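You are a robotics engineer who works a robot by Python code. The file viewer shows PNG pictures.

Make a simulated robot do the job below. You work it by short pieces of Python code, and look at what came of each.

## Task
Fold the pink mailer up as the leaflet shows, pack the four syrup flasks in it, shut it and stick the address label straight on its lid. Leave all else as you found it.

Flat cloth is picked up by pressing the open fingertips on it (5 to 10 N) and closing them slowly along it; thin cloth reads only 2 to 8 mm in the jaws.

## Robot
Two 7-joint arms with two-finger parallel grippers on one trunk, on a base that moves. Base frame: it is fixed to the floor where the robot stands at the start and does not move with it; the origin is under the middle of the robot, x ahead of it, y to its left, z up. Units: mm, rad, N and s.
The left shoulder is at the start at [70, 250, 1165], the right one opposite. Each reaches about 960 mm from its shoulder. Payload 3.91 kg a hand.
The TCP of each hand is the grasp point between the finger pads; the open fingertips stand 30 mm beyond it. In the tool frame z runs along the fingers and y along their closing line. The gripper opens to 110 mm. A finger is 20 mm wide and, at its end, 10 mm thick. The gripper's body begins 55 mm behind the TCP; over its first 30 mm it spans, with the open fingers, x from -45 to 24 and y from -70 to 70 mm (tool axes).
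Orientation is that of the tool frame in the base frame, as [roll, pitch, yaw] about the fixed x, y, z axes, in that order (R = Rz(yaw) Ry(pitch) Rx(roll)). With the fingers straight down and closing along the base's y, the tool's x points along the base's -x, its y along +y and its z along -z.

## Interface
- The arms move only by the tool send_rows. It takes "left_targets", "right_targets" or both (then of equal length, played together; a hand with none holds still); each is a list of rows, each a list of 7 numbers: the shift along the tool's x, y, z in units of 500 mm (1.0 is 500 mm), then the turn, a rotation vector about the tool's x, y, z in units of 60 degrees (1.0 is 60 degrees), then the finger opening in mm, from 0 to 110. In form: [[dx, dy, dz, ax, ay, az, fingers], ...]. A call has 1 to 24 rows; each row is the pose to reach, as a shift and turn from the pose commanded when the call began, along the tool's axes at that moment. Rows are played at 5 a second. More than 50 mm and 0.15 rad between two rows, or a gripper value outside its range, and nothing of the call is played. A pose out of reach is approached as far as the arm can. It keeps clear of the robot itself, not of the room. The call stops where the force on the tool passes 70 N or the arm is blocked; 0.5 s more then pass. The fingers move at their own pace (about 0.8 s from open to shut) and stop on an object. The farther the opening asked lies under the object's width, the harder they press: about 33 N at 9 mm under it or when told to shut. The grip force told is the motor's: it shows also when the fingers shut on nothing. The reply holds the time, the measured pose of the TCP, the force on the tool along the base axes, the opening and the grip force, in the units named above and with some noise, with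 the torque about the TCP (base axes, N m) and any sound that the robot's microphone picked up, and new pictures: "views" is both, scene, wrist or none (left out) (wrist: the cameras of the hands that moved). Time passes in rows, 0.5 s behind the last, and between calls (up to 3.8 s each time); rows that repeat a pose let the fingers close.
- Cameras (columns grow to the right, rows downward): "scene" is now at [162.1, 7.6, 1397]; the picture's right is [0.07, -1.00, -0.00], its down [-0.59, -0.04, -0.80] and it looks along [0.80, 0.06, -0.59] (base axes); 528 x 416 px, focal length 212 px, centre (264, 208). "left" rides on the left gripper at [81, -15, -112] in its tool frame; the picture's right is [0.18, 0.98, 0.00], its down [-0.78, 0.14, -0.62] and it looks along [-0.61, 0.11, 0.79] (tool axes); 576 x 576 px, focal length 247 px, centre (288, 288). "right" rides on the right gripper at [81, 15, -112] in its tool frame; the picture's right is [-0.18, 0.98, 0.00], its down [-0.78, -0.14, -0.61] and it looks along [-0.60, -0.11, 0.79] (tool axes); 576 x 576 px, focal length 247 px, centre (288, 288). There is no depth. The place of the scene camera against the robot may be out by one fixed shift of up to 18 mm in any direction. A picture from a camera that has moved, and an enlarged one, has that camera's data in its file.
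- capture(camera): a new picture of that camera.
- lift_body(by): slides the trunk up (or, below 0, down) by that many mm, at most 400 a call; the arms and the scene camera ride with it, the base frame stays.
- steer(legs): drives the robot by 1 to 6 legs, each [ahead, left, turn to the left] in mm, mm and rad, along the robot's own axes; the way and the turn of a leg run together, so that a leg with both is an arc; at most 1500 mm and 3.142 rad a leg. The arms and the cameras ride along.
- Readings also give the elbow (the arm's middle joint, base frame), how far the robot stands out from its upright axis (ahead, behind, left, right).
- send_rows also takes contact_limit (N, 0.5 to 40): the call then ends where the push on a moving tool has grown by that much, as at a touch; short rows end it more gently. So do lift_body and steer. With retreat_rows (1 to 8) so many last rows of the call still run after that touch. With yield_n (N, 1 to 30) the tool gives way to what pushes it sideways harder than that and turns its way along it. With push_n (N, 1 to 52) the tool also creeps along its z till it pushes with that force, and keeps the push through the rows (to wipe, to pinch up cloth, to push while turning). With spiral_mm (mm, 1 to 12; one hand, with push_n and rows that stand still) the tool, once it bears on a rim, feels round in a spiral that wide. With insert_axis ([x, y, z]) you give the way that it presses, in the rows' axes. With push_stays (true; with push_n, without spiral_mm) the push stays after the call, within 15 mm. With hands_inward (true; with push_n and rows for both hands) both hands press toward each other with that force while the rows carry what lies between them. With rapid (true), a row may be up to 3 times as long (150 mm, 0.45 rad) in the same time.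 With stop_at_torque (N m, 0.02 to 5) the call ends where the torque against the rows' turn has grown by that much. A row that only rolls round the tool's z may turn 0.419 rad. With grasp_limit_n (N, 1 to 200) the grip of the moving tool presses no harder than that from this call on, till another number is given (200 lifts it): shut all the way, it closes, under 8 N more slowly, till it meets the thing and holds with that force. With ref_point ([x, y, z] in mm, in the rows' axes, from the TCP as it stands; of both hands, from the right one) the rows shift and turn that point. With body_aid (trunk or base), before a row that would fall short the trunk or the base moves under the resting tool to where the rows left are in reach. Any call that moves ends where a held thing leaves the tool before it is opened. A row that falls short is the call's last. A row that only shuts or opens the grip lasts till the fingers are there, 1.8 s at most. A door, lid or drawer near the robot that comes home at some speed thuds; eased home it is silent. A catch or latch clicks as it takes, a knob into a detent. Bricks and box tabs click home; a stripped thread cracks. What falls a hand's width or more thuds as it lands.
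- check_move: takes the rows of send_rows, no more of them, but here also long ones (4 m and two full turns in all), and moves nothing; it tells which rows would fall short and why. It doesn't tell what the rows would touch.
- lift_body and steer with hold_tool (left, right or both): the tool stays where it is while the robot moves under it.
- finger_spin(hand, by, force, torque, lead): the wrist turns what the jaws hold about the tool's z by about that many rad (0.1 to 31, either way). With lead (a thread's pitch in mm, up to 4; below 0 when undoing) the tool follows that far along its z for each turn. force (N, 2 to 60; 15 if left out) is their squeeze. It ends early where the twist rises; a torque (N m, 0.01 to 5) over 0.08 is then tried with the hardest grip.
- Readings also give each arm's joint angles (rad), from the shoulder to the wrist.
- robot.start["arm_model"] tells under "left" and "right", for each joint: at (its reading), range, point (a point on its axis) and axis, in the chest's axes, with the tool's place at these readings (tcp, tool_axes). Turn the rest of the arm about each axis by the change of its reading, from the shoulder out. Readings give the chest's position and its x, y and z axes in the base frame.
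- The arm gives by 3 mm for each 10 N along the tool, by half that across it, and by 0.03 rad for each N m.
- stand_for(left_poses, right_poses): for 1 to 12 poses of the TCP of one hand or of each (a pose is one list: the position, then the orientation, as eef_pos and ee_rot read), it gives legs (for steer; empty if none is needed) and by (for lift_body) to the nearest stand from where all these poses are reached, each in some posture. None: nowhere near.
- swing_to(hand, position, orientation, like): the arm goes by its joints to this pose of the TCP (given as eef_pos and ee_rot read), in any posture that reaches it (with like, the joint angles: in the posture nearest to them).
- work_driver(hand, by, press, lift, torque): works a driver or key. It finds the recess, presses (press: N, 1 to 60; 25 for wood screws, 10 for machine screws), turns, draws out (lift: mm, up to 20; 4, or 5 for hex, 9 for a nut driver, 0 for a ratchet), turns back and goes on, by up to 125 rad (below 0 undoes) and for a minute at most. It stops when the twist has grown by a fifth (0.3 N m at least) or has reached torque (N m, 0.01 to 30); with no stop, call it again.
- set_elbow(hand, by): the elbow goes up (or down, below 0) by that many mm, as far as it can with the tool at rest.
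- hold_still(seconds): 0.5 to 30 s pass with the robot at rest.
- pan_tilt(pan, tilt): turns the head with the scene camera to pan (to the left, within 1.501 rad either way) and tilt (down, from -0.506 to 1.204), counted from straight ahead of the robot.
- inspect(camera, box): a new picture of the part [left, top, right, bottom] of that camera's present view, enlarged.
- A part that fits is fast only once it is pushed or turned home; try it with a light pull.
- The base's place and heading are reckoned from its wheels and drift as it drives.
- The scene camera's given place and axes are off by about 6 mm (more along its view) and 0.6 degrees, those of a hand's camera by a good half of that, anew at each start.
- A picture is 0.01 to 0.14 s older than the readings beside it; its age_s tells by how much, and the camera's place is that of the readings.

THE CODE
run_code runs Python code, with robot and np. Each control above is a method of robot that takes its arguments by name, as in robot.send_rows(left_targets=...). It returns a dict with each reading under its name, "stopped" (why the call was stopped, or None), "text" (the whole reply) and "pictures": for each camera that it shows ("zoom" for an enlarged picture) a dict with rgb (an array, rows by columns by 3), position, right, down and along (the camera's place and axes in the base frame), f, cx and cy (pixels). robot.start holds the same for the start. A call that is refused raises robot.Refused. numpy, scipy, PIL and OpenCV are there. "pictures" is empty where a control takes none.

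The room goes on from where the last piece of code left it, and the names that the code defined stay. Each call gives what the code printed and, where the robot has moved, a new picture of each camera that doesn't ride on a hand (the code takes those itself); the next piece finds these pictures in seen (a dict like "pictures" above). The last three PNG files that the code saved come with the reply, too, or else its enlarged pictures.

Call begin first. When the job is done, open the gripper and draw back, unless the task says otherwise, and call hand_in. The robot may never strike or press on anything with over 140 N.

Request:
begin()

```text
The code runs in /workdir/runs/start0.
time_s: 0.0
left_eef_pos: [633.6, 222.1, 1123.1]
left_ee_rot: [3.141, -0.001, 3.141]
left_ft_force: [-0.2, 0.4, -0.1]
left_moment: [-0.01, 0.01, 0.0]
left_grip_width: 110.1
left_finger_force: 0.0
left_joint angles: [1.525, 0.628, -1.1, 1.546, 1.517, -2.012, 0.897]
left_elbow: [406.8, 468.5, 1159.0]
right_eef_pos: [394.2, -156.4, 1148.7]
right_ee_rot: [3.141, 0.0, 3.141]
right_ft_force: [0.0, -0.1, 0.6]
right_moment: [-0.02, -0.01, 0.03]
right_grip_width: 110.1
right_finger_force: 0.1
right_joint angles: [1.576, 0.682, -1.004, 2.231, -1.197, 2.009, -1.51]
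right_elbow: [391.4, -489.8, 1176.1]
trunk travel left (down, up): [-600.0, 340.0]
robot x, y, heading: [0.7, 2.6, 0.003]
stands out: [691.0, 290.0, 557.0, 572.0]
chest position: [4.7, 0.2, 1164.9]
chest axes: [[1.0, 0.0, -0.0041], [0.0, 1.0, -0.0001], [0.0041, 0.0001, 1.0]]
head pan, tilt: [0.07, 0.632]
at 0 s; pictures: scene
```

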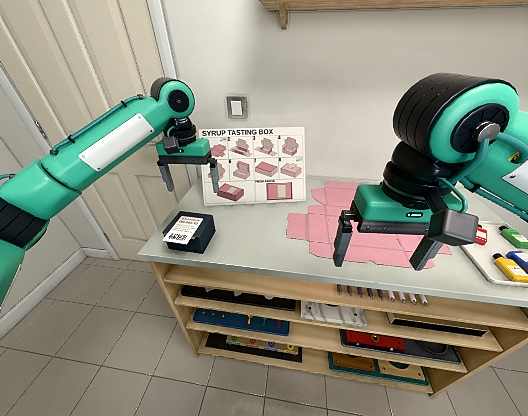

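```python
from PIL import Image
import json
def save(p,name):
    Image.fromarray(p['rgb']).save(name)
r=robot.inspect(camera='scene',box=[190,115,320,215])
save(r['pictures']['zoom'],'leaf.png')
print(r['text'])
for c in ['left','right']:
    r=robot.capture(camera=c)
    save(r['pictures'][c],c+'.png')
print(robot.start['arm_model'])
print(robot.start.keys())
```

```text
4.06 times; it has an f, cx and cy of its own
{'left': {'at': [1.52612, 0.62832, -1.09973, 1.54601, 1.51617, -2.01236, 0.8964], 'range': [[-1.15192, 2.96706], [-0.40143, 2.56563], [-2.56563, 2.56563], [0.03491, 2.51327], [-2.86234, 2.86234], [-2.00713, 2.00713], [-3.00197, 3.00197]], 'point': [[65.3, 174.3, 0.6], [65.3, 249.9, 0.6], [162.3, 320.4, -3.3], [399.4, 470.6, -3.9], [481.8, 399.1, 46.3], [623.1, 221.4, 154.8], [623.5, 221.4, 99.8]], 'axis': [[0.0, -1.0, -0.0001], [0.0406, -0.0001, 0.9992], [-0.8084, -0.5877, 0.0328], [0.2303, -0.3672, -0.9012], [-0.5616, 0.7062, -0.4312], [-0.781, -0.6245, -0.0057], [-0.0071, -0.0002, 1.0]], 'slides': [False, False, False, False, False, False, False], 'tcp': [624.5, 221.5, -35.2], 'tool_axes': [[-1.0, -0.0002, -0.0071], [-0.0002, 1.0, 0.0002], [0.0071, 0.0002, -1.0]]}, 'right': {'at': [1.57551, 0.68277, -1.00426, 2.23018, -1.19764, 2.00905, -1.50988], 'range': [[-1.15192, 2.96706], [-0.40143, 2.56563], [-2.56563, 2.56563], [0.03491, 2.51327], [-2.86234, 2.86234], [-2.00713, 2.00713], [-3.00197, 3.00197]], 'point': [[65.3, -174.5, 0.6], [65.3, -250.1, 0.6], [158.4, -325.8, 1.4], [386.1, -489.4, 14.1], [398.0, -384.3, 71.0], [383.3, -156.9, 177.6], [383.7, -156.9, 122.6]], 'axis': [[0.0, -1.0, -0.0001], [0.0087, 0.0001, -1.0], [0.7758, -0.6309, 0.0067], [-0.3459, -0.4165, 0.8408], [-0.0582, 0.9039, 0.4238], [-0.9981, -0.0609, -0.0073], [0.0073, -0.0001, -1.0]],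 'slides': [False, False, False, False, False, False, False], 'tcp': [384.7, -156.9, -12.4], 'tool_axes': [[-1.0, 0.0, -0.0073], [0.0, 1.0, -0.0001], [0.0073, -0.0001, -1.0]]}}
dict_keys(['stopped', 'text', 'time_s', 'left_eef_pos', 'left_ee_rot', 'left_ft_force', 'left_moment', 'left_grip_width', 'left_finger_force', 'left_joint angles', 'left_elbow', 'right_eef_pos', 'right_ee_rot', 'right_ft_force', 'right_moment', 'right_grip_width', 'right_finger_force', 'right_joint angles', 'right_elbow', 'trunk travel left (down, up)', 'robot x, y, heading', 'stands out', 'chest position', 'chest axes', 'head pan, tilt', 'pictures', 'arm_model'])
at 0 s; pictures: leaf.png, left.png, right.png
```

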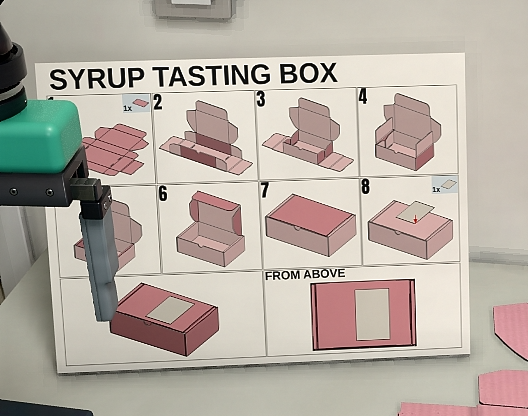

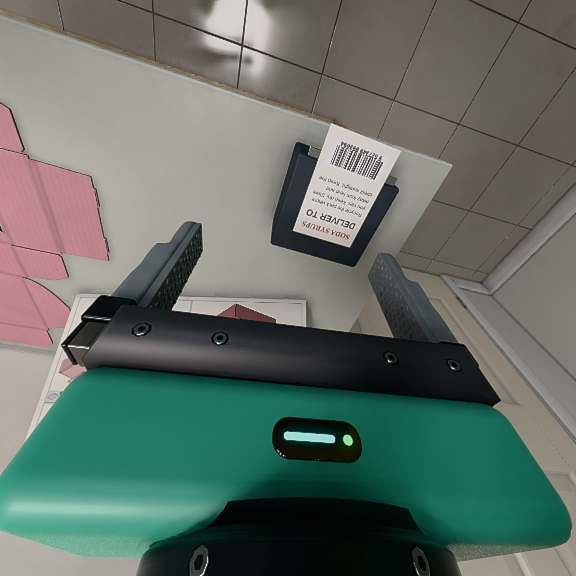

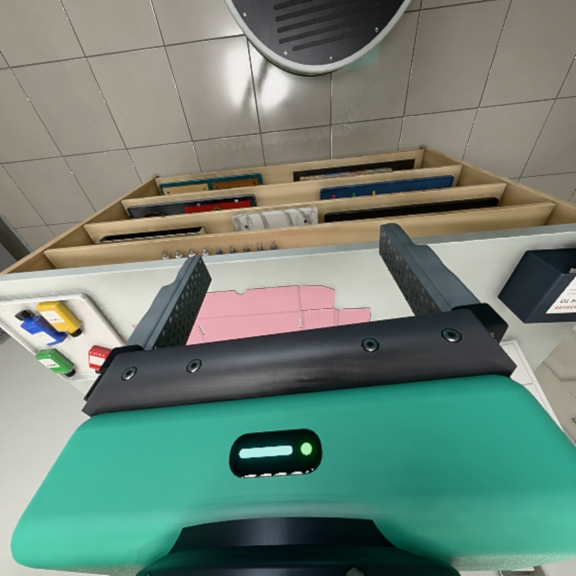

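```python
from scipy.spatial.transform import Rotation as Rot
import cv2
S={'last':robot.start}
def upd(r):
    if 'left_eef_pos' in r: S['last']=r
    return r
def rpy2R(e): return Rot.from_euler('xyz',e).as_matrix()
def R2rpy(R): return Rot.from_matrix(R).as_euler('xyz')
def meas(h):
    r=S['last']; return np.array(r[h+'_eef_pos'],float), rpy2R(r[h+'_ee_rot'])
CMD={h:list(meas(h)) for h in ['left','right']}
GR={'left':110,'right':110}
RD=rpy2R([np.pi,0,np.pi])
def Rz(a): return Rot.from_euler('z',a,degrees=True).as_matrix()
def Rx(a): return Rot.from_euler('x',a,degrees=True).as_matrix()
def Ry(a): return Rot.from_euler('y',a,degrees=True).as_matrix()
def row(p0,R0,p,R,g):
    d=R0.T@(np.array(p,float)-p0)/500
    a=Rot.from_matrix(R0.T@R).as_rotvec()/(np.pi/3)
    return [float(x) for x in d]+[float(x) for x in a]+[float(g)]
def interp(p0,R0,p1,R1,step=45,astep=0.135,n=None):
    p1=np.array(p1,float)
    rv=Rot.from_matrix(R0.T@R1).as_rotvec()
    if n is None: n=max(1,int(np.ceil(max(np.linalg.norm(p1-p0)/step,np.linalg.norm(rv)/astep))))
    return [(p0+(p1-p0)*k/n, R0@Rot.from_rotvec(rv*k/n).as_matrix()) for k in range(1,n+1)]
def brief(r,hs=('left','right')):
    s='t=%.1f stop=%s'%(r.get('time_s',-1),r['stopped'])
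    for h in hs:
        s+='\n  %s p=%s rpy=%s F=%s M=%s w=%.1f gf=%.1f'%(h[0],r[h+'_eef_pos'],np.round(np.degrees(r[h+'_ee_rot']),1).tolist(),r[h+'_ft_force'],r[h+'_moment'],r[h+'_grip_width'],r[h+'_finger_force'])
    print(s)
def base(h):
    return meas(h)
def play(paths,verbose=True,**kw):
    # paths: dict hand -> list of (p,R,g)
    n=max(len(v) for v in paths.values())
    for h in paths:
        paths[h]=list(paths[h])+[paths[h][-1]]*(n-len(paths[h]))
    i=0
    while i<n:
        args={}
        for h,v in paths.items():
            p0,R0=CMD[h]
            args[h+'_targets']=[row(p0,R0,*w) for w in v[i:i+24]]
        r=upd(robot.send_rows(**args,**kw))
        for h,v in paths.items():
            w=v[i:i+24][-1]
            GR[h]=w[2]
            if r['stopped'] or 'push_n' in kw or 'yield_n' in kw: CMD[h]=list(meas(h))
            else: CMD[h]=[np.array(w[0],float),w[1]]
        if r['stopped']: break
        i+=24
    if verbose: brief(r,list(paths))
    return r
def path(h,p=None,R=None,g=None,step=45,astep=0.135,n=None,start=None):
    p0,R0=CMD[h] if start is None else start
    if p is None: p=p0
    if R is None: R=R0
    if g is None: g=GR[h]
    return [(a,b,g) for a,b in interp(p0,R0,p,R,step,astep,n)]
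def mv(h,p=None,R=None,g=None,step=45,astep=0.135,n=None,hold=0,**kw):
    P=path(h,p,R,g,step,astep,n)
    return play({h:P+[P[-1]]*hold},**kw)
r=play({'left':path('left',[480,420,1200],RD),'right':path('right',[400,-480,1200],RD)})
print(r['text'])
r=upd(robot.pan_tilt(pan=-0.1,tilt=0.7))
save(r['pictures']['scene'],'s.png')
```

```text
t=3.1 stop=None
  l p=[478.3, 418.4, 1201.6] rpy=[180.0, -0.1, 180.0] F=[-0.1, 0.8, 0.0] M=[-0.07, 0.02, 0.0] w=110.1 gf=0.1
  r p=[399.6, -482.7, 1201.2] rpy=[180.0, -0.1, 180.0] F=[-0.4, 0.7, -0.7] M=[-0.02, -0.02, -0.01] w=110.1 gf=0.1
time_s: 3.1
left_eef_pos: [478.3, 418.4, 1201.6]
left_ee_rot: [3.141, -0.001, 3.141]
left_ft_force: [-0.1, 0.8, 0.0]
left_moment: [-0.07, 0.02, 0.0]
left_grip_width: 110.1
left_finger_force: 0.1
left_joint angles: [2.014, 1.23, -1.489, 1.855, 1.873, -2.0, 0.698]
left_elbow: [205.1, 621.0, 1230.1]
right_eef_pos: [399.6, -482.7, 1201.2]
right_ee_rot: [3.141, -0.002, 3.141]
right_ft_force: [-0.4, 0.7, -0.7]
right_moment: [-0.02, -0.02, -0.01]
right_grip_width: 110.1
right_finger_force: 0.1
right_joint angles: [2.738, 1.436, -2.178, 1.97, -1.211, 2.019, -2.571]
right_elbow: [105.9, -642.6, 1223.5]
left joints allow a turn about the tool's z of: [3.665, -2.269]
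right joints allow a turn about the tool's z of: [5.585, -0.349]
trunk travel left (down, up): [-600.0, 340.0]
robot x, y, heading: [0.7, 2.6, 0.003]
stands out: [536.0, 290.0, 694.0, 718.0]
chest position: [3.4, -0.3, 1166.5]
chest axes: [[1.0, 0.0, -0.0025], [0.0, 1.0, 0.0002], [0.0025, -0.0002, 1.0]]
head pan, tilt: [0.07, 0.632]
at 4 s; pictures: scene, s.png
```

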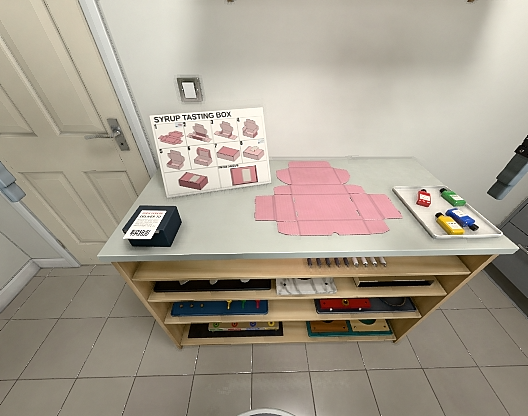

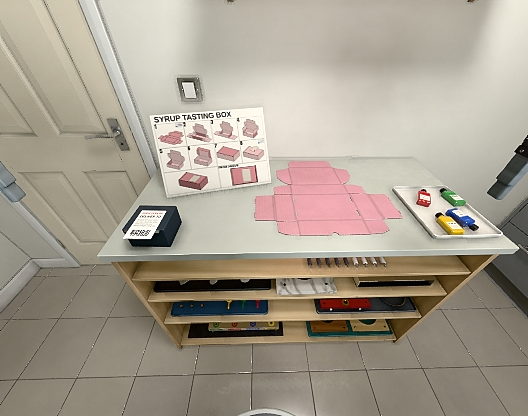

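```python
def zoom(cam,box,name=None,scale=1):
    r=robot.inspect(camera=cam,box=box)
    p=r['pictures']['zoom']
    if name:
        im=Image.fromarray(p['rgb'])
        if scale!=1: im=im.resize((int(im.width*scale),int(im.height*scale)),Image.LANCZOS)
        im.save(name)
    return p
z1=zoom('scene',[150,112,215,165],'z1.png',2)
z2=zoom('scene',[207,112,272,165],'z2.png',2)
z3=zoom('scene',[245,145,410,255],'z3.png',2)
print({k:v for k,v in z3.items() if k!='rgb'})
```

```text
{'position': array([ 156.3,  -10.3, 1391.1]), 'right': array([-9.760e-02, -9.952e-01,  1.000e-04]), 'down': array([-0.6422,  0.0629, -0.764 ]), 'along': array([ 0.7603, -0.0746, -0.6452]), 'f': 679.7, 'cx': 60.8, 'cy': 233.6, 'age_s': 0.024}
at 4 s; pictures: z1.png, z2.png, z3.png
```

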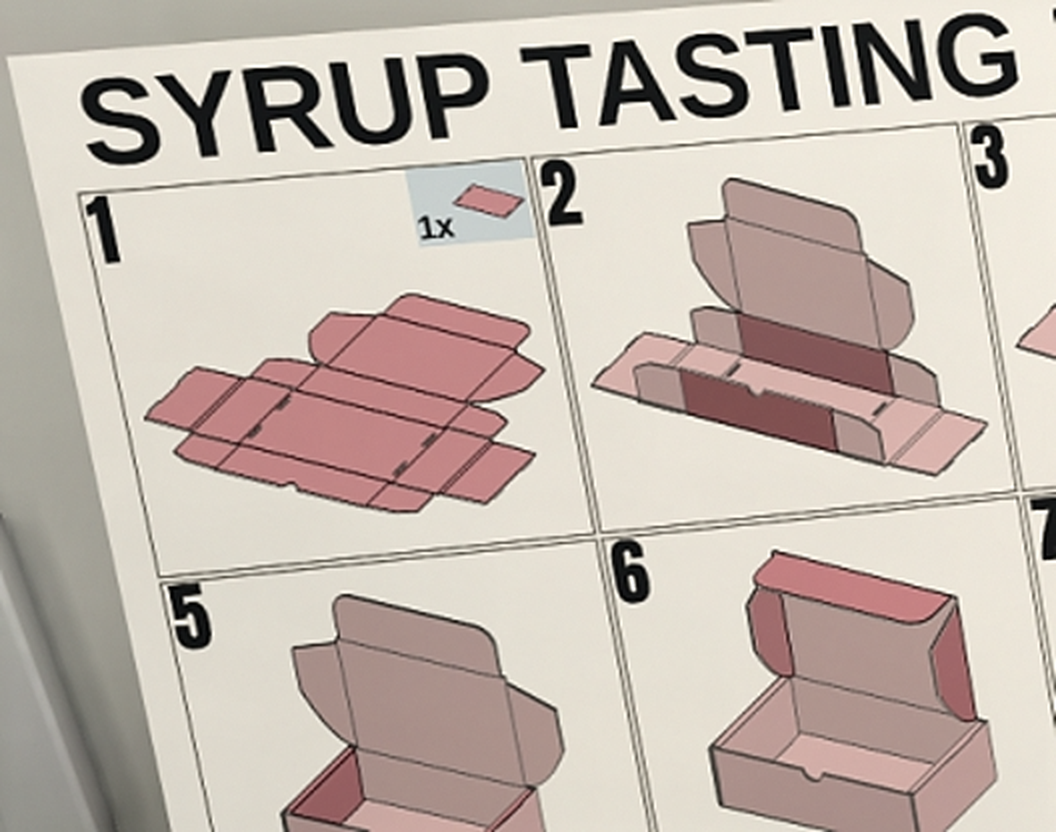

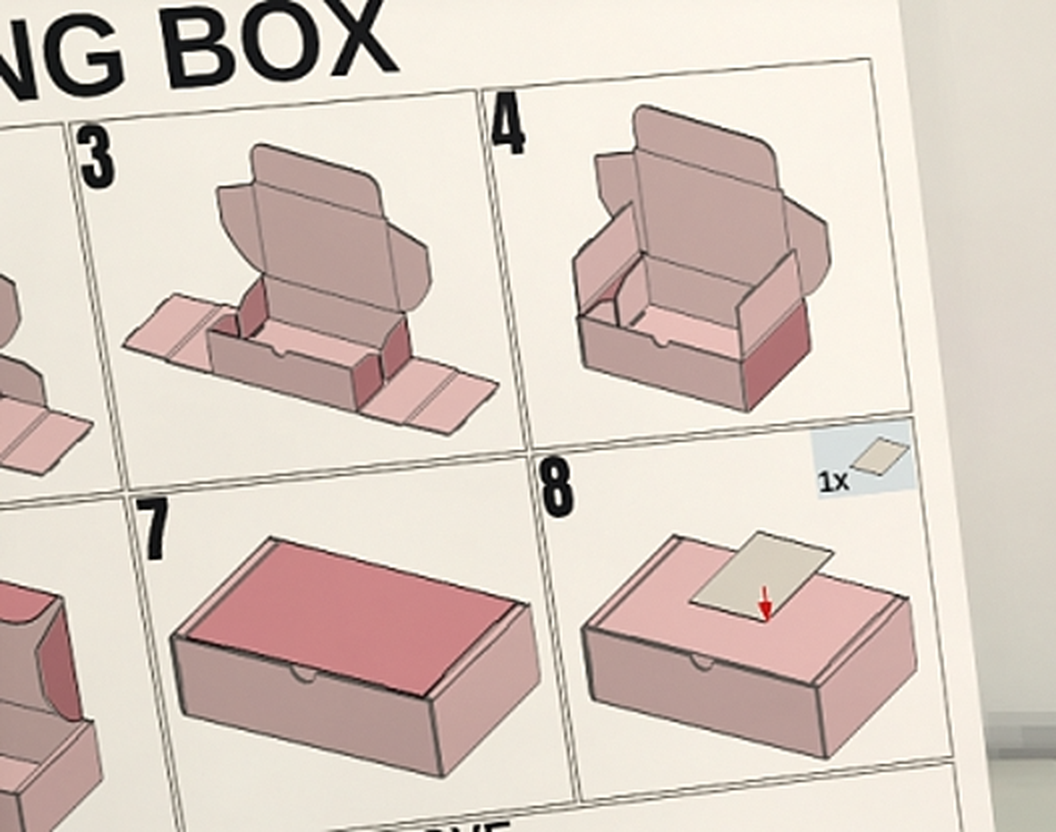

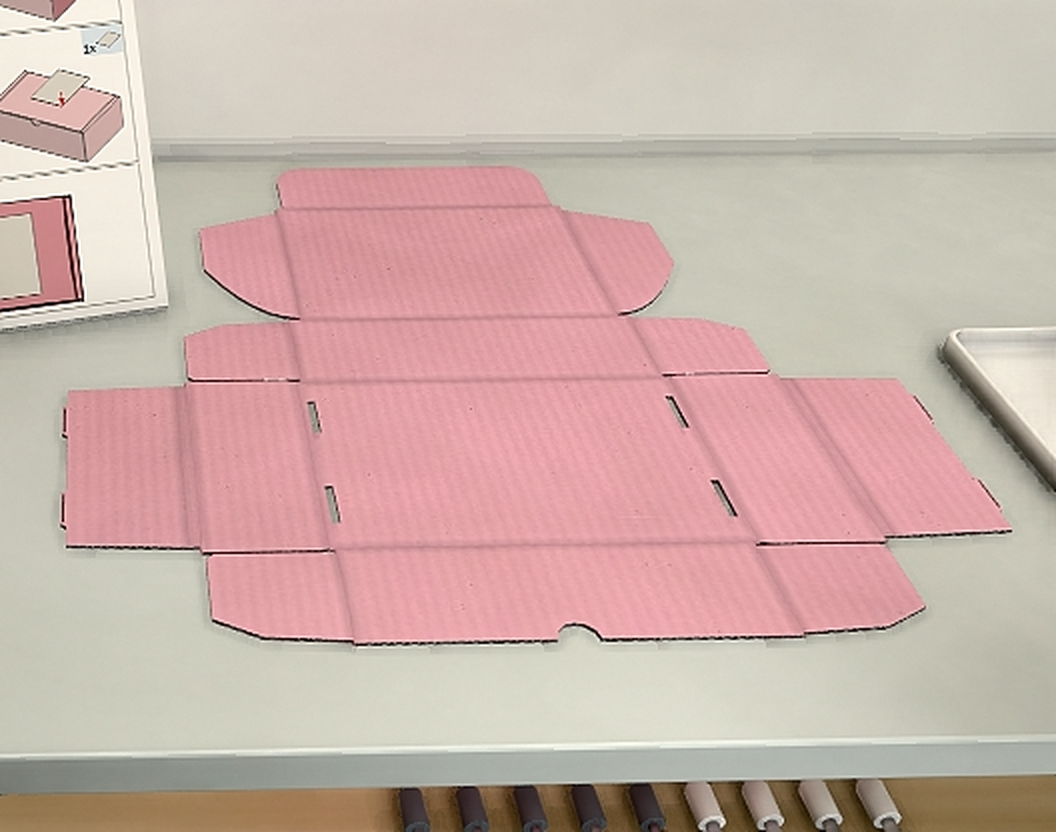

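```python
z1=zoom('scene',[155,140,280,202],'z1.png',2)
z2=zoom('scene',[385,175,510,245],'z2.png',2)
z3=zoom('scene',[110,195,190,255],'z3.png',2)
```

```text
at 4 s; pictures: z1.png, z2.png, z3.png
```

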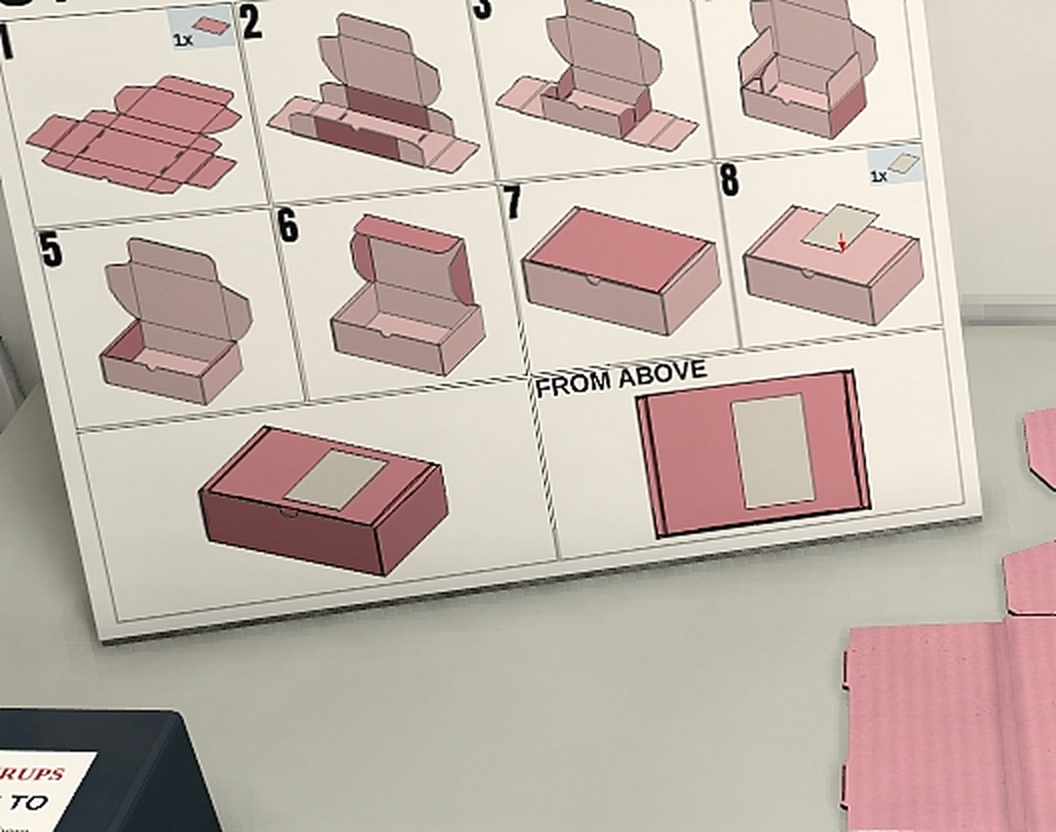

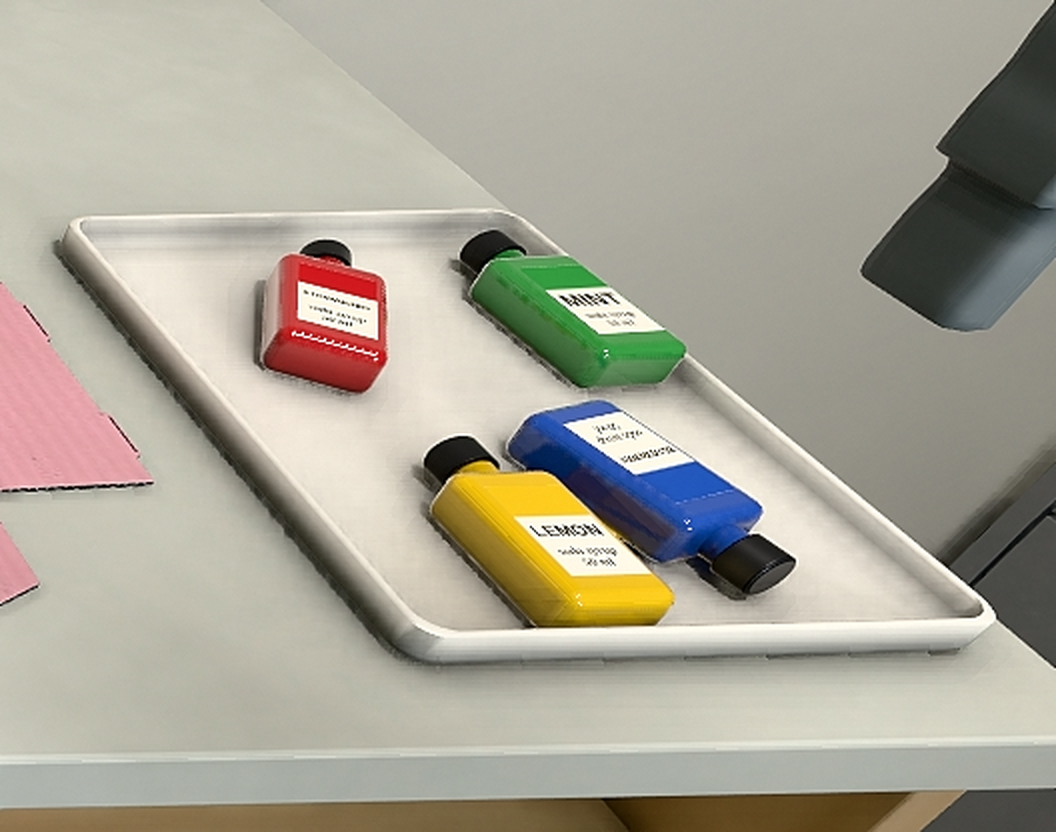

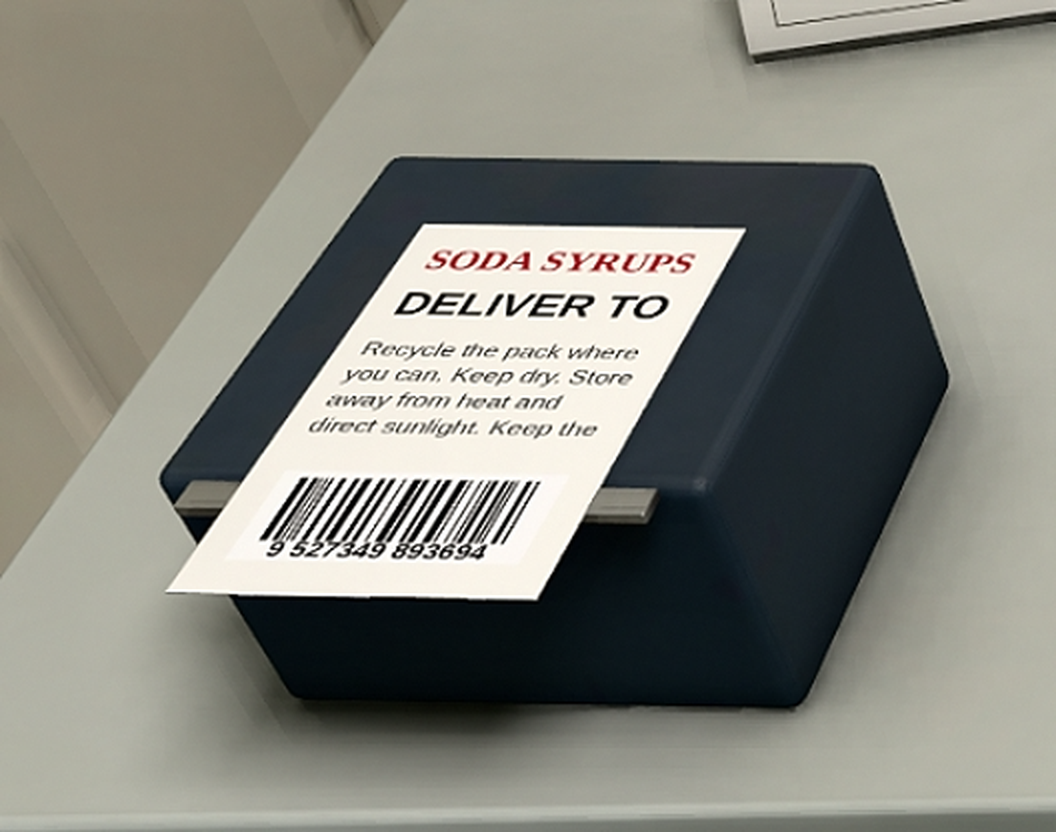

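```python
def ray(p,u,v):
    d=np.array(p['along'])+np.array(p['right'])*(u-p['cx'])/p['f']+np.array(p['down'])*(v-p['cy'])/p['f']
    return np.array(p['position'],float),d/np.linalg.norm(d)
def onz(p,u,v,z):
    o,d=ray(p,u,v); return o+d*(z-o[2])/d[2]
def proj(p,X):
    X=np.array(X,float)-np.array(p['position'])
    w=X@np.array(p['along'])
    return np.stack([p['cx']+p['f']*(X@np.array(p['right']))/w,p['cy']+p['f']*(X@np.array(p['down']))/w],-1)
def tri(obs):
    A=np.zeros((3,3));b=np.zeros(3)
    for p,u,v in obs:
        o,d=ray(p,u,v);M=np.eye(3)-np.outer(d,d);A+=M;b+=M@o
    X=np.linalg.solve(A,b)
    return X,[round(float(np.linalg.norm(np.cross(X-ray(p,u,v)[0],ray(p,u,v)[1]))),1) for p,u,v in obs]
def cap(c,name=None):
    p=robot.capture(camera=c)['pictures'][c]
    if name: save(p,name)
    return p
sc0=cap('scene')
zs=zoom('scene',[245,145,410,255])
r=mv('right',[720,-250,1200],RD)
pr1=cap('right','r1.png')
print(pr1['position'])
```

```text
t=7.1 stop=None
  r p=[720.3, -252.9, 1199.1] rpy=[-180.0, -0.1, 180.0] F=[0.6, 0.0, -0.3] M=[-0.02, 0.01, 0.01] w=110.1 gf=0.1
[ 639.1 -237.6 1313.1]
at 7 s; pictures: scene, r1.png
```

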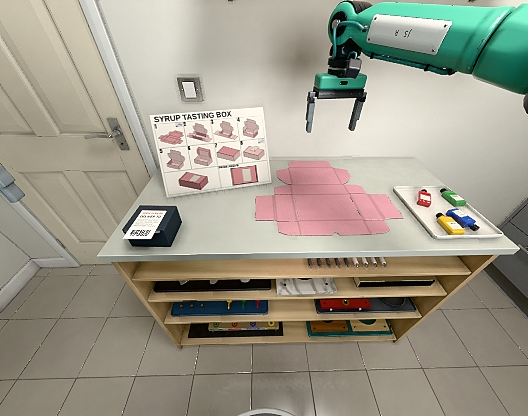

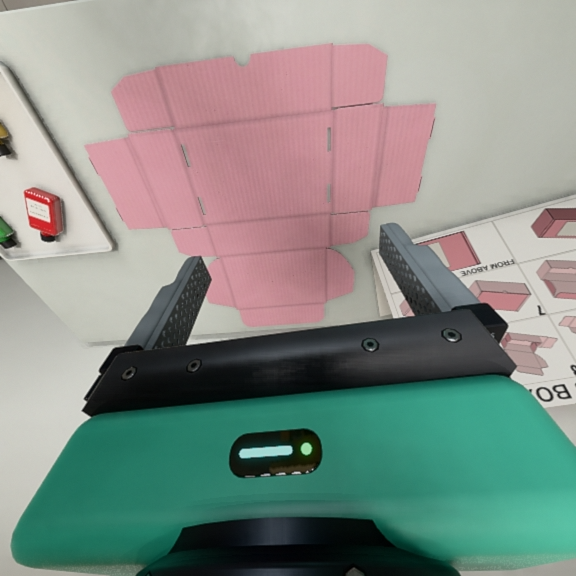

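```python
pairs=[((67/2,548/2),(437,104)),((1012/2,531/2),(85,145)),((69/2,391/2),(416,202)),((897/2,378/2),(129,229)),((355/2,645/2),(331,43)),((805/2,636/2),(155,67))]
for a,b in pairs:
    print(tri([(zs,*a),(pr1,*b)]))
```

```text
(array([685.640472  , -34.51438069, 885.85970352]), [2.1, 2.1])
(array([ 642.33594093, -540.84209032,  895.06311513]), [2.6, 2.6])
(array([821.18517803, -45.3852254 , 888.16744323]), [2.8, 2.8])
(array([ 773.12104116, -547.39217978,  900.52333867]), [3.0, 3.0])
(array([ 599.45574899, -173.60937835,  888.35885579]), [3.7, 3.7])
(array([ 581.46459993, -395.98942379,  892.83534337]), [3.3, 3.3])
at 7 s; pictures: none, as the robot has not moved
```

```python
def ortho(p,z,xr,yr,res=1.0,name=None,grid=50,T=None):
    # image: up = +x, left = +y ; T=(origin,ang) optional local frame
    xs=np.arange(xr[1],xr[0],-res); ys=np.arange(yr[1],yr[0],-res)
    X,Y=np.meshgrid(xs,ys,indexing='ij')
    P=np.stack([X,Y,np.full_like(X,z,dtype=float)],-1)
    if T is not None: P=P@T[1].T+T[0]
    uv=proj(p,P).astype(np.float32)
    im=cv2.remap(p['rgb'],uv[...,0]-0.5,uv[...,1]-0.5,cv2.INTER_CUBIC)
    im=im.copy()
    if grid:
        for x in np.arange(np.ceil(xr[0]/grid)*grid,xr[1],grid):
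            i=int(round((xr[1]-x)/res)); 
            if i<im.shape[0]: im[i,::4]=(0,0,255); cv2.putText(im,'%d'%x,(2,i-2),0,0.4,(0,0,200),1)
        for y in np.arange(np.ceil(yr[0]/grid)*grid,yr[1],grid):
            j=int(round((yr[1]-y)/res)); 
            if j<im.shape[1]: im[::4,j]=(0,0,255); cv2.putText(im,'%d'%y,(j+2,12),0,0.4,(0,0,200),1)
    if name: Image.fromarray(im).save(name)
    return im
a=onz(sc0,97,257,890);b=onz(sc0,517,249,890);print(a,b,np.arctan2(*(a-b)[[0,1]]))
ortho(sc0,890,(450,1200),(-900,500),1.25,'o1.png',100)
ortho(pr1,890,(500,1150),(-650,50),0.8,'o2.png');
```

```text
[576.4912707  430.32758789 890.        ] [ 485.12345745 -799.28701368  890.        ] 0.07416975116366235
at 7 s; pictures: o1.png, o2.png
```

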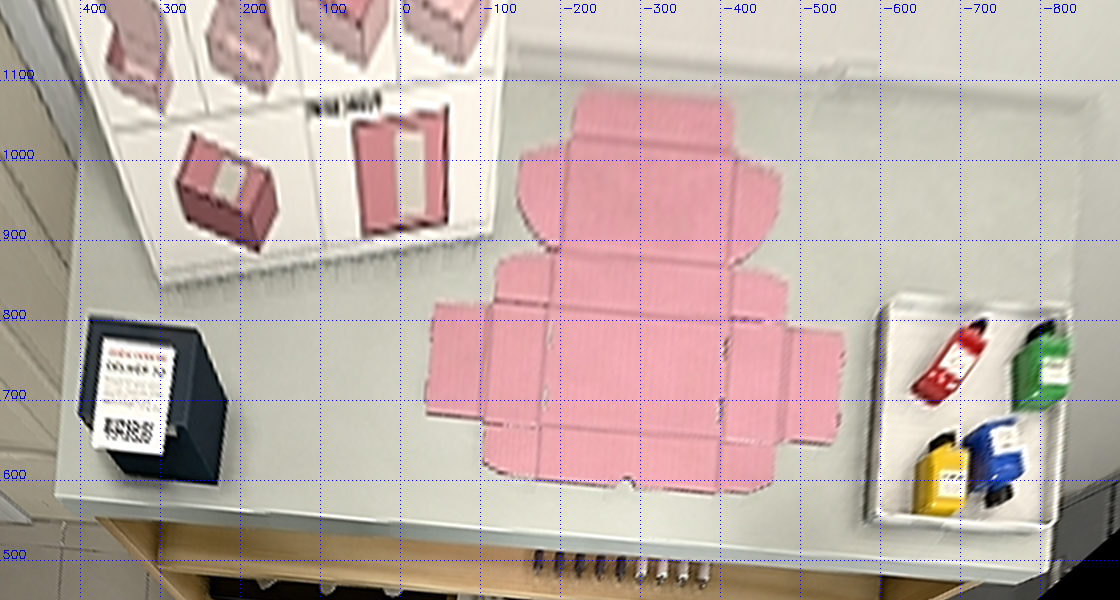

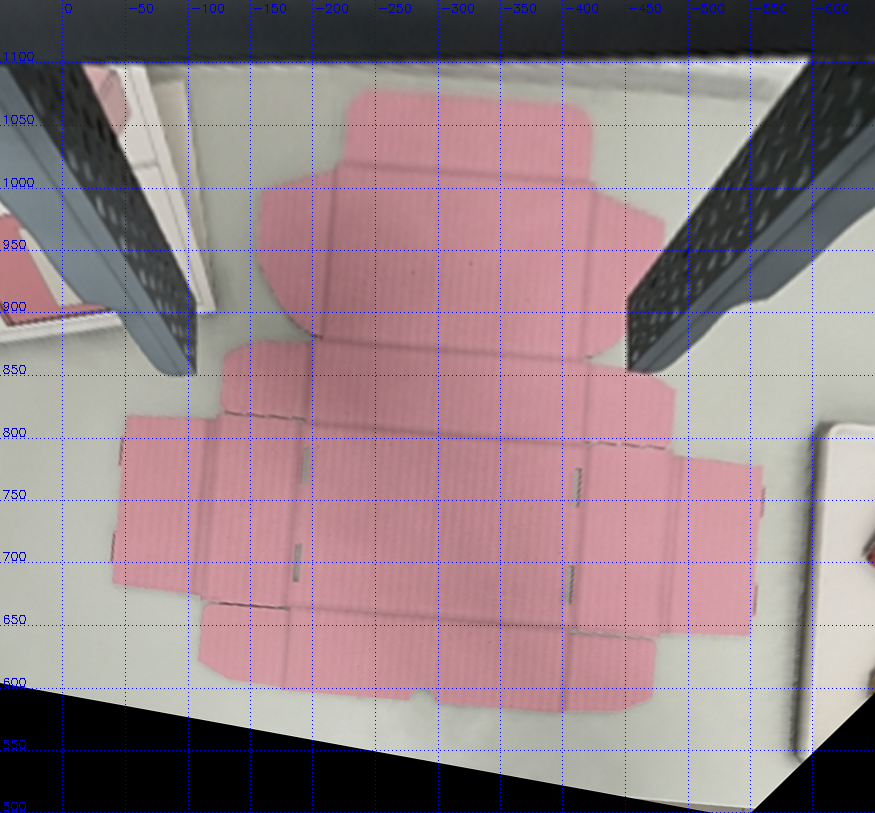

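```python
r=play({'left':path('left',[450,300,1200],RD),'right':path('right',[450,-330,1200],RD)})
r=upd(robot.steer(legs=[[0,0,-0.078],[160,-243,0]]))
print(r['text'])
def sync():
    for h in ['left','right']: CMD[h]=list(meas(h))
sync()
```

```text
t=9.6 stop=None
  l p=[446.5, 297.5, 1203.1] rpy=[180.0, -0.1, 180.0] F=[-0.3, 0.6, -0.8] M=[-0.03, 0.04, 0.03] w=110.1 gf=0.0
  r p=[445.5, -329.5, 1201.8] rpy=[180.0, -0.1, 180.0] F=[0.7, -0.3, 0.0] M=[0.0, 0.04, -0.01] w=110.1 gf=0.2
time_s: 12.2
left_eef_pos: [605.6, 5.1, 1202.8]
left_ee_rot: [-3.141, 0.0, 3.063]
left_ft_force: [-1.0, 0.1, -0.1]
left_moment: [-0.01, 0.02, -0.02]
left_grip_width: 110.1
left_finger_force: 0.0
left_joint angles: [2.019, 1.066, -1.443, 2.035, 2.018, -1.923, 1.065]
left_elbow: [443.1, 309.2, 1259.8]
right_eef_pos: [554.1, -620.5, 1203.5]
right_ee_rot: [-3.141, -0.001, 3.062]
right_ft_force: [1.1, 0.1, 0.0]
right_moment: [0.0, -0.01, -0.04]
right_grip_width: 110.1
right_finger_force: 0.0
right_joint angles: [2.51, 1.091, -2.046, 2.023, -1.045, 1.738, -2.267]
right_elbow: [286.7, -869.4, 1322.5]
trunk travel left (down, up): [-600.0, 340.0]
robot x, y, heading: [136.8, -255.2, -0.083]
stands out: [499.0, 290.0, 668.0, 676.0]
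chest position: [140.4, -256.5, 1165.2]
chest axes: [[0.9968, -0.08, -0.0021], [0.08, 0.9968, -0.0015], [0.0022, 0.0013, 1.0]]
head pan, tilt: [-0.098, 0.698]
at 12 s; pictures: scene
```

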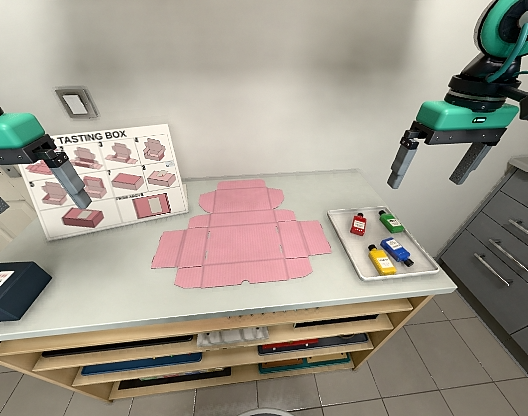

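```python
WO=np.array([728.,-296.,890.]); WR=Rz(-4.4)
def toW(p): return WR.T@(np.array(p,float)-WO)
def toB(p): return WR@np.array(p,float)+WO
def meas(h):
    r=S['last']; return toW(r[h+'_eef_pos']), WR.T@rpy2R(r[h+'_ee_rot'])
def force(h): return WR.T@np.array(S['last'][h+'_ft_force'])
def picW(p):
    q=dict(p); q['position']=toW(p['position'])
    for k in ['right','down','along']: q[k]=WR.T@np.array(p[k])
    return q
def cap(c,name=None):
    p=robot.capture(camera=c)['pictures'][c]
    if name: save(p,name)
    return picW(p)
def zoom(cam,box,name=None,scale=1):
    p=robot.inspect(camera=cam,box=[float(b) for b in box])['pictures']['zoom']
    if name:
        im=Image.fromarray(p['rgb'])
        if scale!=1: im=im.resize((int(im.width*scale),int(im.height*scale)),Image.LANCZOS)
        im.save(name)
    return picW(p)
def tip(h):
    p,R=meas(h); return p+30*R[:,2]
def brief(r,hs=('left','right')):
    s='t=%.1f stop=%s'%(r.get('time_s',-1),r['stopped'])
    for h in hs:
        p,R=meas(h)
        s+='\n  %s tcp=%s tip=%s z=%s y=%s F=%s w=%.1f gf=%.1f'%(h[0],np.round(p,1).tolist(),np.round(tip(h),1).tolist(),np.round(R[:,2],2).tolist(),np.round(R[:,1],2).tolist(),np.round(force(h),1).tolist(),r[h+'_grip_width'],r[h+'_finger_force'])
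    for l in r['text'].split('\n'):
        k=l.split(':')[0]
        if not (k.startswith('left') or k.startswith('right') or k in ('time_s','trunk travel left (down, up)','robot x, y, heading','stands out','chest position','chest axes','head pan, tilt')): s+='\n  !! '+l
    print(s)
r=upd(robot.lift_body(by=60))
r=upd(robot.pan_tilt(pan=0,tilt=0.85))
sync()
r=play({'left':path('left',[-150,240,100],RD,0),'right':path('right',[-150,-240,100],RD,0)})
r=play({'left':path('left',[-150,240,50],RD,0),'right':path('right',[-150,-240,50],RD,0)})
pl=cap('left','l.png');pr=cap('right','r.png')
```

```text
t=17.2 stop=None
  l tcp=[-146.7, 241.7, 101.6] tip=[-146.6, 241.7, 71.6] z=[0.0, 0.0, -1.0] y=[0.0, 1.0, 0.0] F=[0.1, -0.7, 1.4] w=0.0 gf=18.8
  r tcp=[-149.6, -240.5, 100.6] tip=[-149.6, -240.5, 70.6] z=[0.0, -0.0, -1.0] y=[-0.01, 1.0, -0.0] F=[0.1, 0.2, 0.0] w=0.0 gf=25.3
t=18.7 stop=None
  l tcp=[-147.3, 240.2, 50.9] tip=[-147.2, 240.3, 20.9] z=[0.0, 0.0, -1.0] y=[0.0, 1.0, 0.0] F=[0.1, -0.2, 0.2] w=0.0 gf=19.0
  r tcp=[-148.0, -239.4, 47.7] tip=[-147.9, -239.4, 17.7] z=[0.0, -0.0, -1.0] y=[-0.01, 1.0, -0.0] F=[-0.3, -0.0, 0.3] w=0.0 gf=25.2
at 19 s; pictures: scene, l.png, r.png
```

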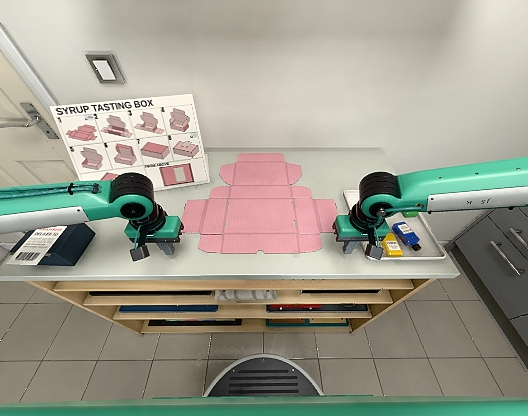

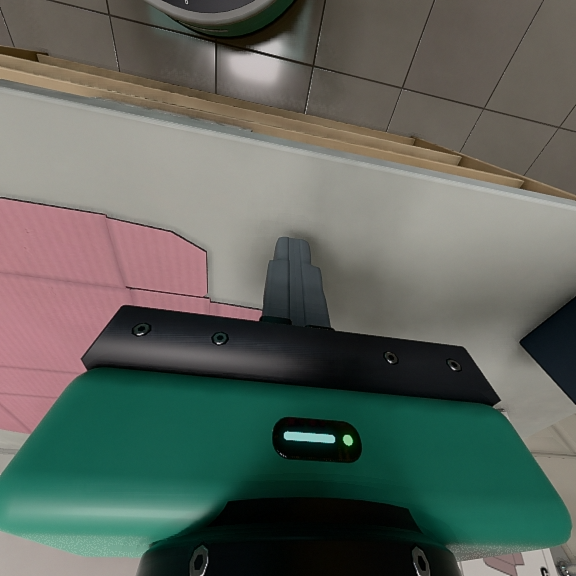

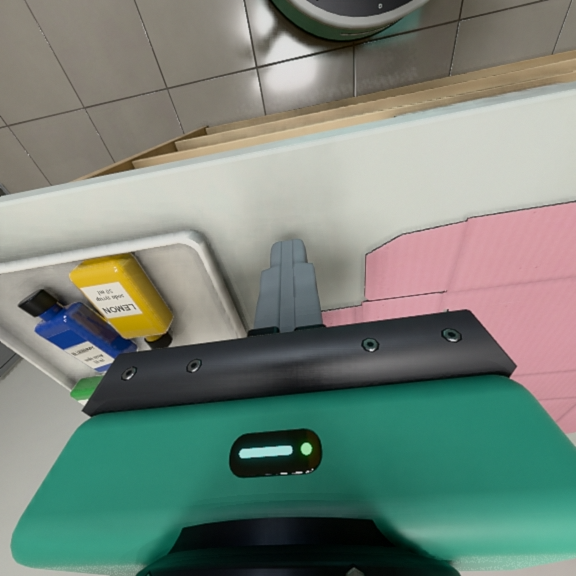

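```python
for i in range(3):
    r=upd(robot.hold_still(seconds=0.5)); brief(r)
sync()
for h in ['left','right']:
    p=CMD[h][0].copy();p[2]=15
    r=mv(h,p,RD,step=2,contact_limit=3)
    r=upd(robot.hold_still(seconds=0.5)); brief(r,[h])
print(r['text'])
```

```text
t=19.2 stop=None
  l tcp=[-147.3, 240.2, 51.0] tip=[-147.2, 240.3, 21.0] z=[0.0, 0.0, -1.0] y=[0.0, 1.0, 0.0] F=[-0.1, 0.5, 0.9] w=0.0 gf=19.0
  r tcp=[-148.0, -239.4, 47.6] tip=[-147.9, -239.4, 17.6] z=[0.0, -0.0, -1.0] y=[-0.01, 1.0, -0.0] F=[0.2, -0.7, 0.2] w=0.0 gf=24.8
t=19.8 stop=None
  l tcp=[-147.2, 240.2, 51.0] tip=[-147.1, 240.3, 21.0] z=[0.0, 0.0, -1.0] y=[0.0, 1.0, 0.0] F=[0.4, 0.2, 0.2] w=0.0 gf=18.7
  r tcp=[-148.0, -239.3, 47.6] tip=[-148.0, -239.3, 17.6] z=[0.0, -0.0, -1.0] y=[-0.01, 1.0, -0.0] F=[-0.2, 0.2, -0.1] w=0.0 gf=25.6
t=20.3 stop=None
  l tcp=[-147.2, 240.2, 51.0] tip=[-147.1, 240.3, 21.0] z=[0.0, 0.0, -1.0] y=[0.0, 1.0, 0.0] F=[0.9, -0.2, -0.6] w=0.0 gf=18.6
  r tcp=[-148.0, -239.3, 47.6] tip=[-148.0, -239.3, 17.6] z=[0.0, -0.0, -1.0] y=[-0.01, 1.0, -0.0] F=[-0.1, -0.8, 1.4] w=0.0 gf=25.3
t=24.2 stop=stopped in row 17 (left hand): the force on the tool changed by as much as was asked; the commanded pose now lies on the row's line, as far along as the tool got
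  l tcp=[-148.9, 240.4, 20.7] tip=[-148.8, 240.4, -9.3] z=[0.0, 0.0, -1.0] y=[0.0, 1.0, 0.0] F=[-0.0, 0.3, 0.3] w=0.0 gf=18.7
  !! stopped in row 17 (left hand): the force on the tool changed by as much as was asked; the commanded pose now lies on the row's line, as far along as the tool got
t=24.8 stop=None
  l tcp=[-148.9, 240.5, 20.7] tip=[-148.8, 240.5, -9.3] z=[0.0, 0.0, -1.0] y=[0.0, 1.0, 0.0] F=[-0.3, -1.0, 0.0] w=0.0 gf=18.5
t=28.7 stop=stopped in row 17 (right hand): the force on the tool changed by as much as was asked; the commanded pose now lies on the row's line, as far along as the tool got
  r tcp=[-148.1, -238.6, 20.7] tip=[-148.1, -238.6, -9.3] z=[0.0, -0.0, -1.0] y=[0.0, 1.0, -0.0] F=[0.5, 0.4, 0.9] w=0.0 gf=25.3
  !! stopped in row 17 (right hand): the force on the tool changed by as much as was asked; the commanded pose now lies on the row's line, as far along as the tool got
t=29.2 stop=None
  r tcp=[-148.1, -238.7, 20.7] tip=[-148.1, -238.7, -9.3] z=[0.0, -0.0, -1.0] y=[0.0, 1.0, -0.0] F=[-0.5, 0.3, 0.1] w=0.0 gf=26.0
time_s: 29.2
left_eef_pos: [598.0, -44.8, 910.7]
left_ee_rot: [3.14, 0.002, 3.061]
left_ft_force: [-0.1, 0.5, -1.0]
left_mean force: [0.13, 0.15, 0.2]
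left_moment: [0.02, -0.03, 0.0]
left_grip_width: 0.0
left_finger_force: 19.0
left_joint angles: [1.459, 1.016, -1.81, 2.197, 1.316, -1.339, 1.218]
left_elbow: [480.0, 298.4, 1190.9]
right_eef_pos: [562.0, -522.6, 910.7]
right_ee_rot: [-3.139, 0.001, 3.062]
right_ft_force: [-0.5, 0.3, 0.1]
right_mean force: [0.31, -0.2, -0.61]
right_moment: [0.0, 0.02, 0.0]
right_grip_width: 0.0
right_finger_force: 26.0
right_joint angles: [1.773, 0.873, -2.183, 2.187, -1.74, 1.126, -1.829]
right_elbow: [429.0, -828.2, 1263.9]
trunk travel left (down, up): [-657.0, 283.0]
robot x, y, heading: [136.8, -255.1, -0.083]
stands out: [493.0, 290.0, 654.0, 627.0]
chest position: [141.7, -258.9, 1221.6]
chest axes: [[0.9968, -0.0799, -0.0034], [0.0799, 0.9968, -0.0001], [0.0034, -0.0001, 1.0]]
head pan, tilt: [0.0, 0.85]
at 29 s; pictures: scene
```

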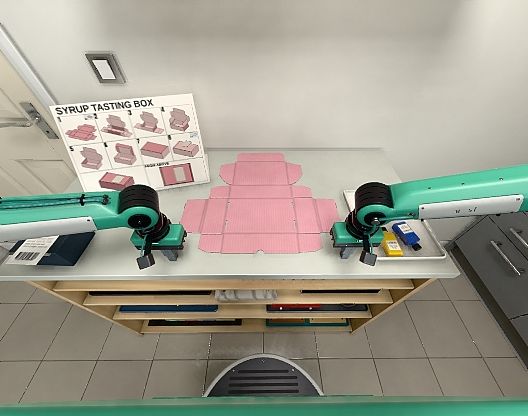

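```python
def est_cmd(h,F=None):
    p,R=meas(h)
    if F is None: F=force(h)
    if np.linalg.norm(F)<2: return [p,R]
    Ft=R.T@F
    return [p-R@(Ft*np.array([.15,.15,.3])),R]
def sync():
    for h in ['left','right']: CMD[h]=est_cmd(h)
def mforce(h):
    r=S['last']; k=h+'_mean force'
    return WR.T@np.array(r[k] if k in r else r[h+'_ft_force'])
sync()
for k in range(2):
    r=play({h:path(h,CMD[h][0]+[0,0,-1.0])*3 for h in ['left','right']})
    print(mforce('left'),mforce('right'))
r=play({h:path(h,CMD[h][0]+[0,0,40]) for h in ['left','right']})
```

```text
t=29.8 stop=None
  l tcp=[-149.0, 239.9, 20.5] tip=[-149.0, 239.9, -9.5] z=[0.0, 0.0, -1.0] y=[0.0, 1.0, 0.0] F=[-0.1, 1.3, 1.4] w=0.0 gf=18.7
  r tcp=[-148.1, -238.6, 20.5] tip=[-148.1, -238.6, -9.5] z=[0.0, -0.0, -1.0] y=[0.0, 1.0, -0.0] F=[0.1, -0.5, 2.2] w=0.0 gf=25.6
[-0.34822484  1.0062502   2.12      ] [ 0.3428604 -1.1972246  1.82     ]
t=30.5 stop=None
  l tcp=[-149.0, 239.9, 20.5] tip=[-148.9, 239.9, -9.5] z=[0.0, 0.0, -1.0] y=[0.0, 1.0, 0.0] F=[1.9, 0.5, 4.9] w=0.0 gf=18.7
  r tcp=[-148.1, -238.7, 20.5] tip=[-148.1, -238.7, -9.5] z=[0.0, -0.0, -1.0] y=[0.0, 1.0, -0.0] F=[-2.4, -1.6, 8.6] w=0.0 gf=25.5
[0.80837108 0.44332403 4.31      ] [-2.19426262 -1.07149967  7.25      ]
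t=31.9 stop=None
  l tcp=[-152.1, 239.1, 57.1] tip=[-152.0, 239.2, 27.1] z=[0.0, 0.0, -1.0] y=[0.0, 1.0, 0.0] F=[0.8, 0.6, 0.1] w=0.0 gf=18.8
  r tcp=[-146.2, -241.5, 56.7] tip=[-146.2, -241.6, 26.7] z=[0.0, -0.0, -1.0] y=[0.0, 1.0, -0.0] F=[0.4, 0.5, -0.5] w=0.0 gf=25.4
at 32 s; pictures: scene
```

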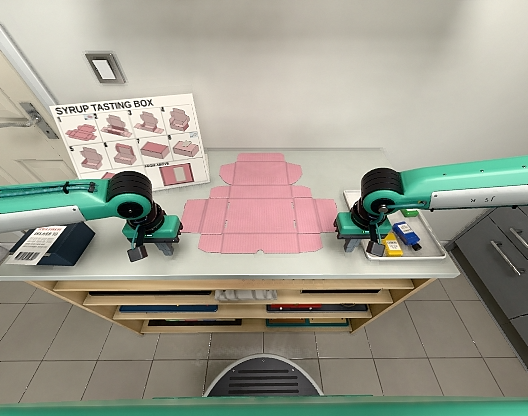

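```python
WO=np.array([728.,-296.,880.5])
sync()
r=play({'left':path('left',[-150,330,220],RD),'right':path('right',[-100,-200,200],RD)})
sync()
r=mv('right',[30,0,200],RD)
sync()
pr1=cap('right','r.png')
sc=cap('scene')
ortho(pr1,2,(-200,400),(-320,320),0.6,'o1.png');
```

```text
t=33.4 stop=None
  l tcp=[-149.0, 331.7, 219.2] tip=[-149.0, 331.7, 189.2] z=[0.0, -0.0, -1.0] y=[0.0, 1.0, -0.0] F=[0.2, -0.3, -1.1] w=0.0 gf=18.7
  r tcp=[-101.4, -200.9, 200.8] tip=[-101.4, -200.9, 170.8] z=[-0.0, -0.0, -1.0] y=[-0.01, 1.0, -0.0] F=[-0.4, -0.2, -0.2] w=0.0 gf=25.5
t=35.6 stop=None
  r tcp=[30.5, 2.2, 200.8] tip=[30.5, 2.3, 170.8] z=[0.0, 0.0, -1.0] y=[0.0, 1.0, 0.0] F=[-0.8, -0.2, 0.9] w=0.0 gf=25.4
at 36 s; pictures: scene, r.png, o1.png
```

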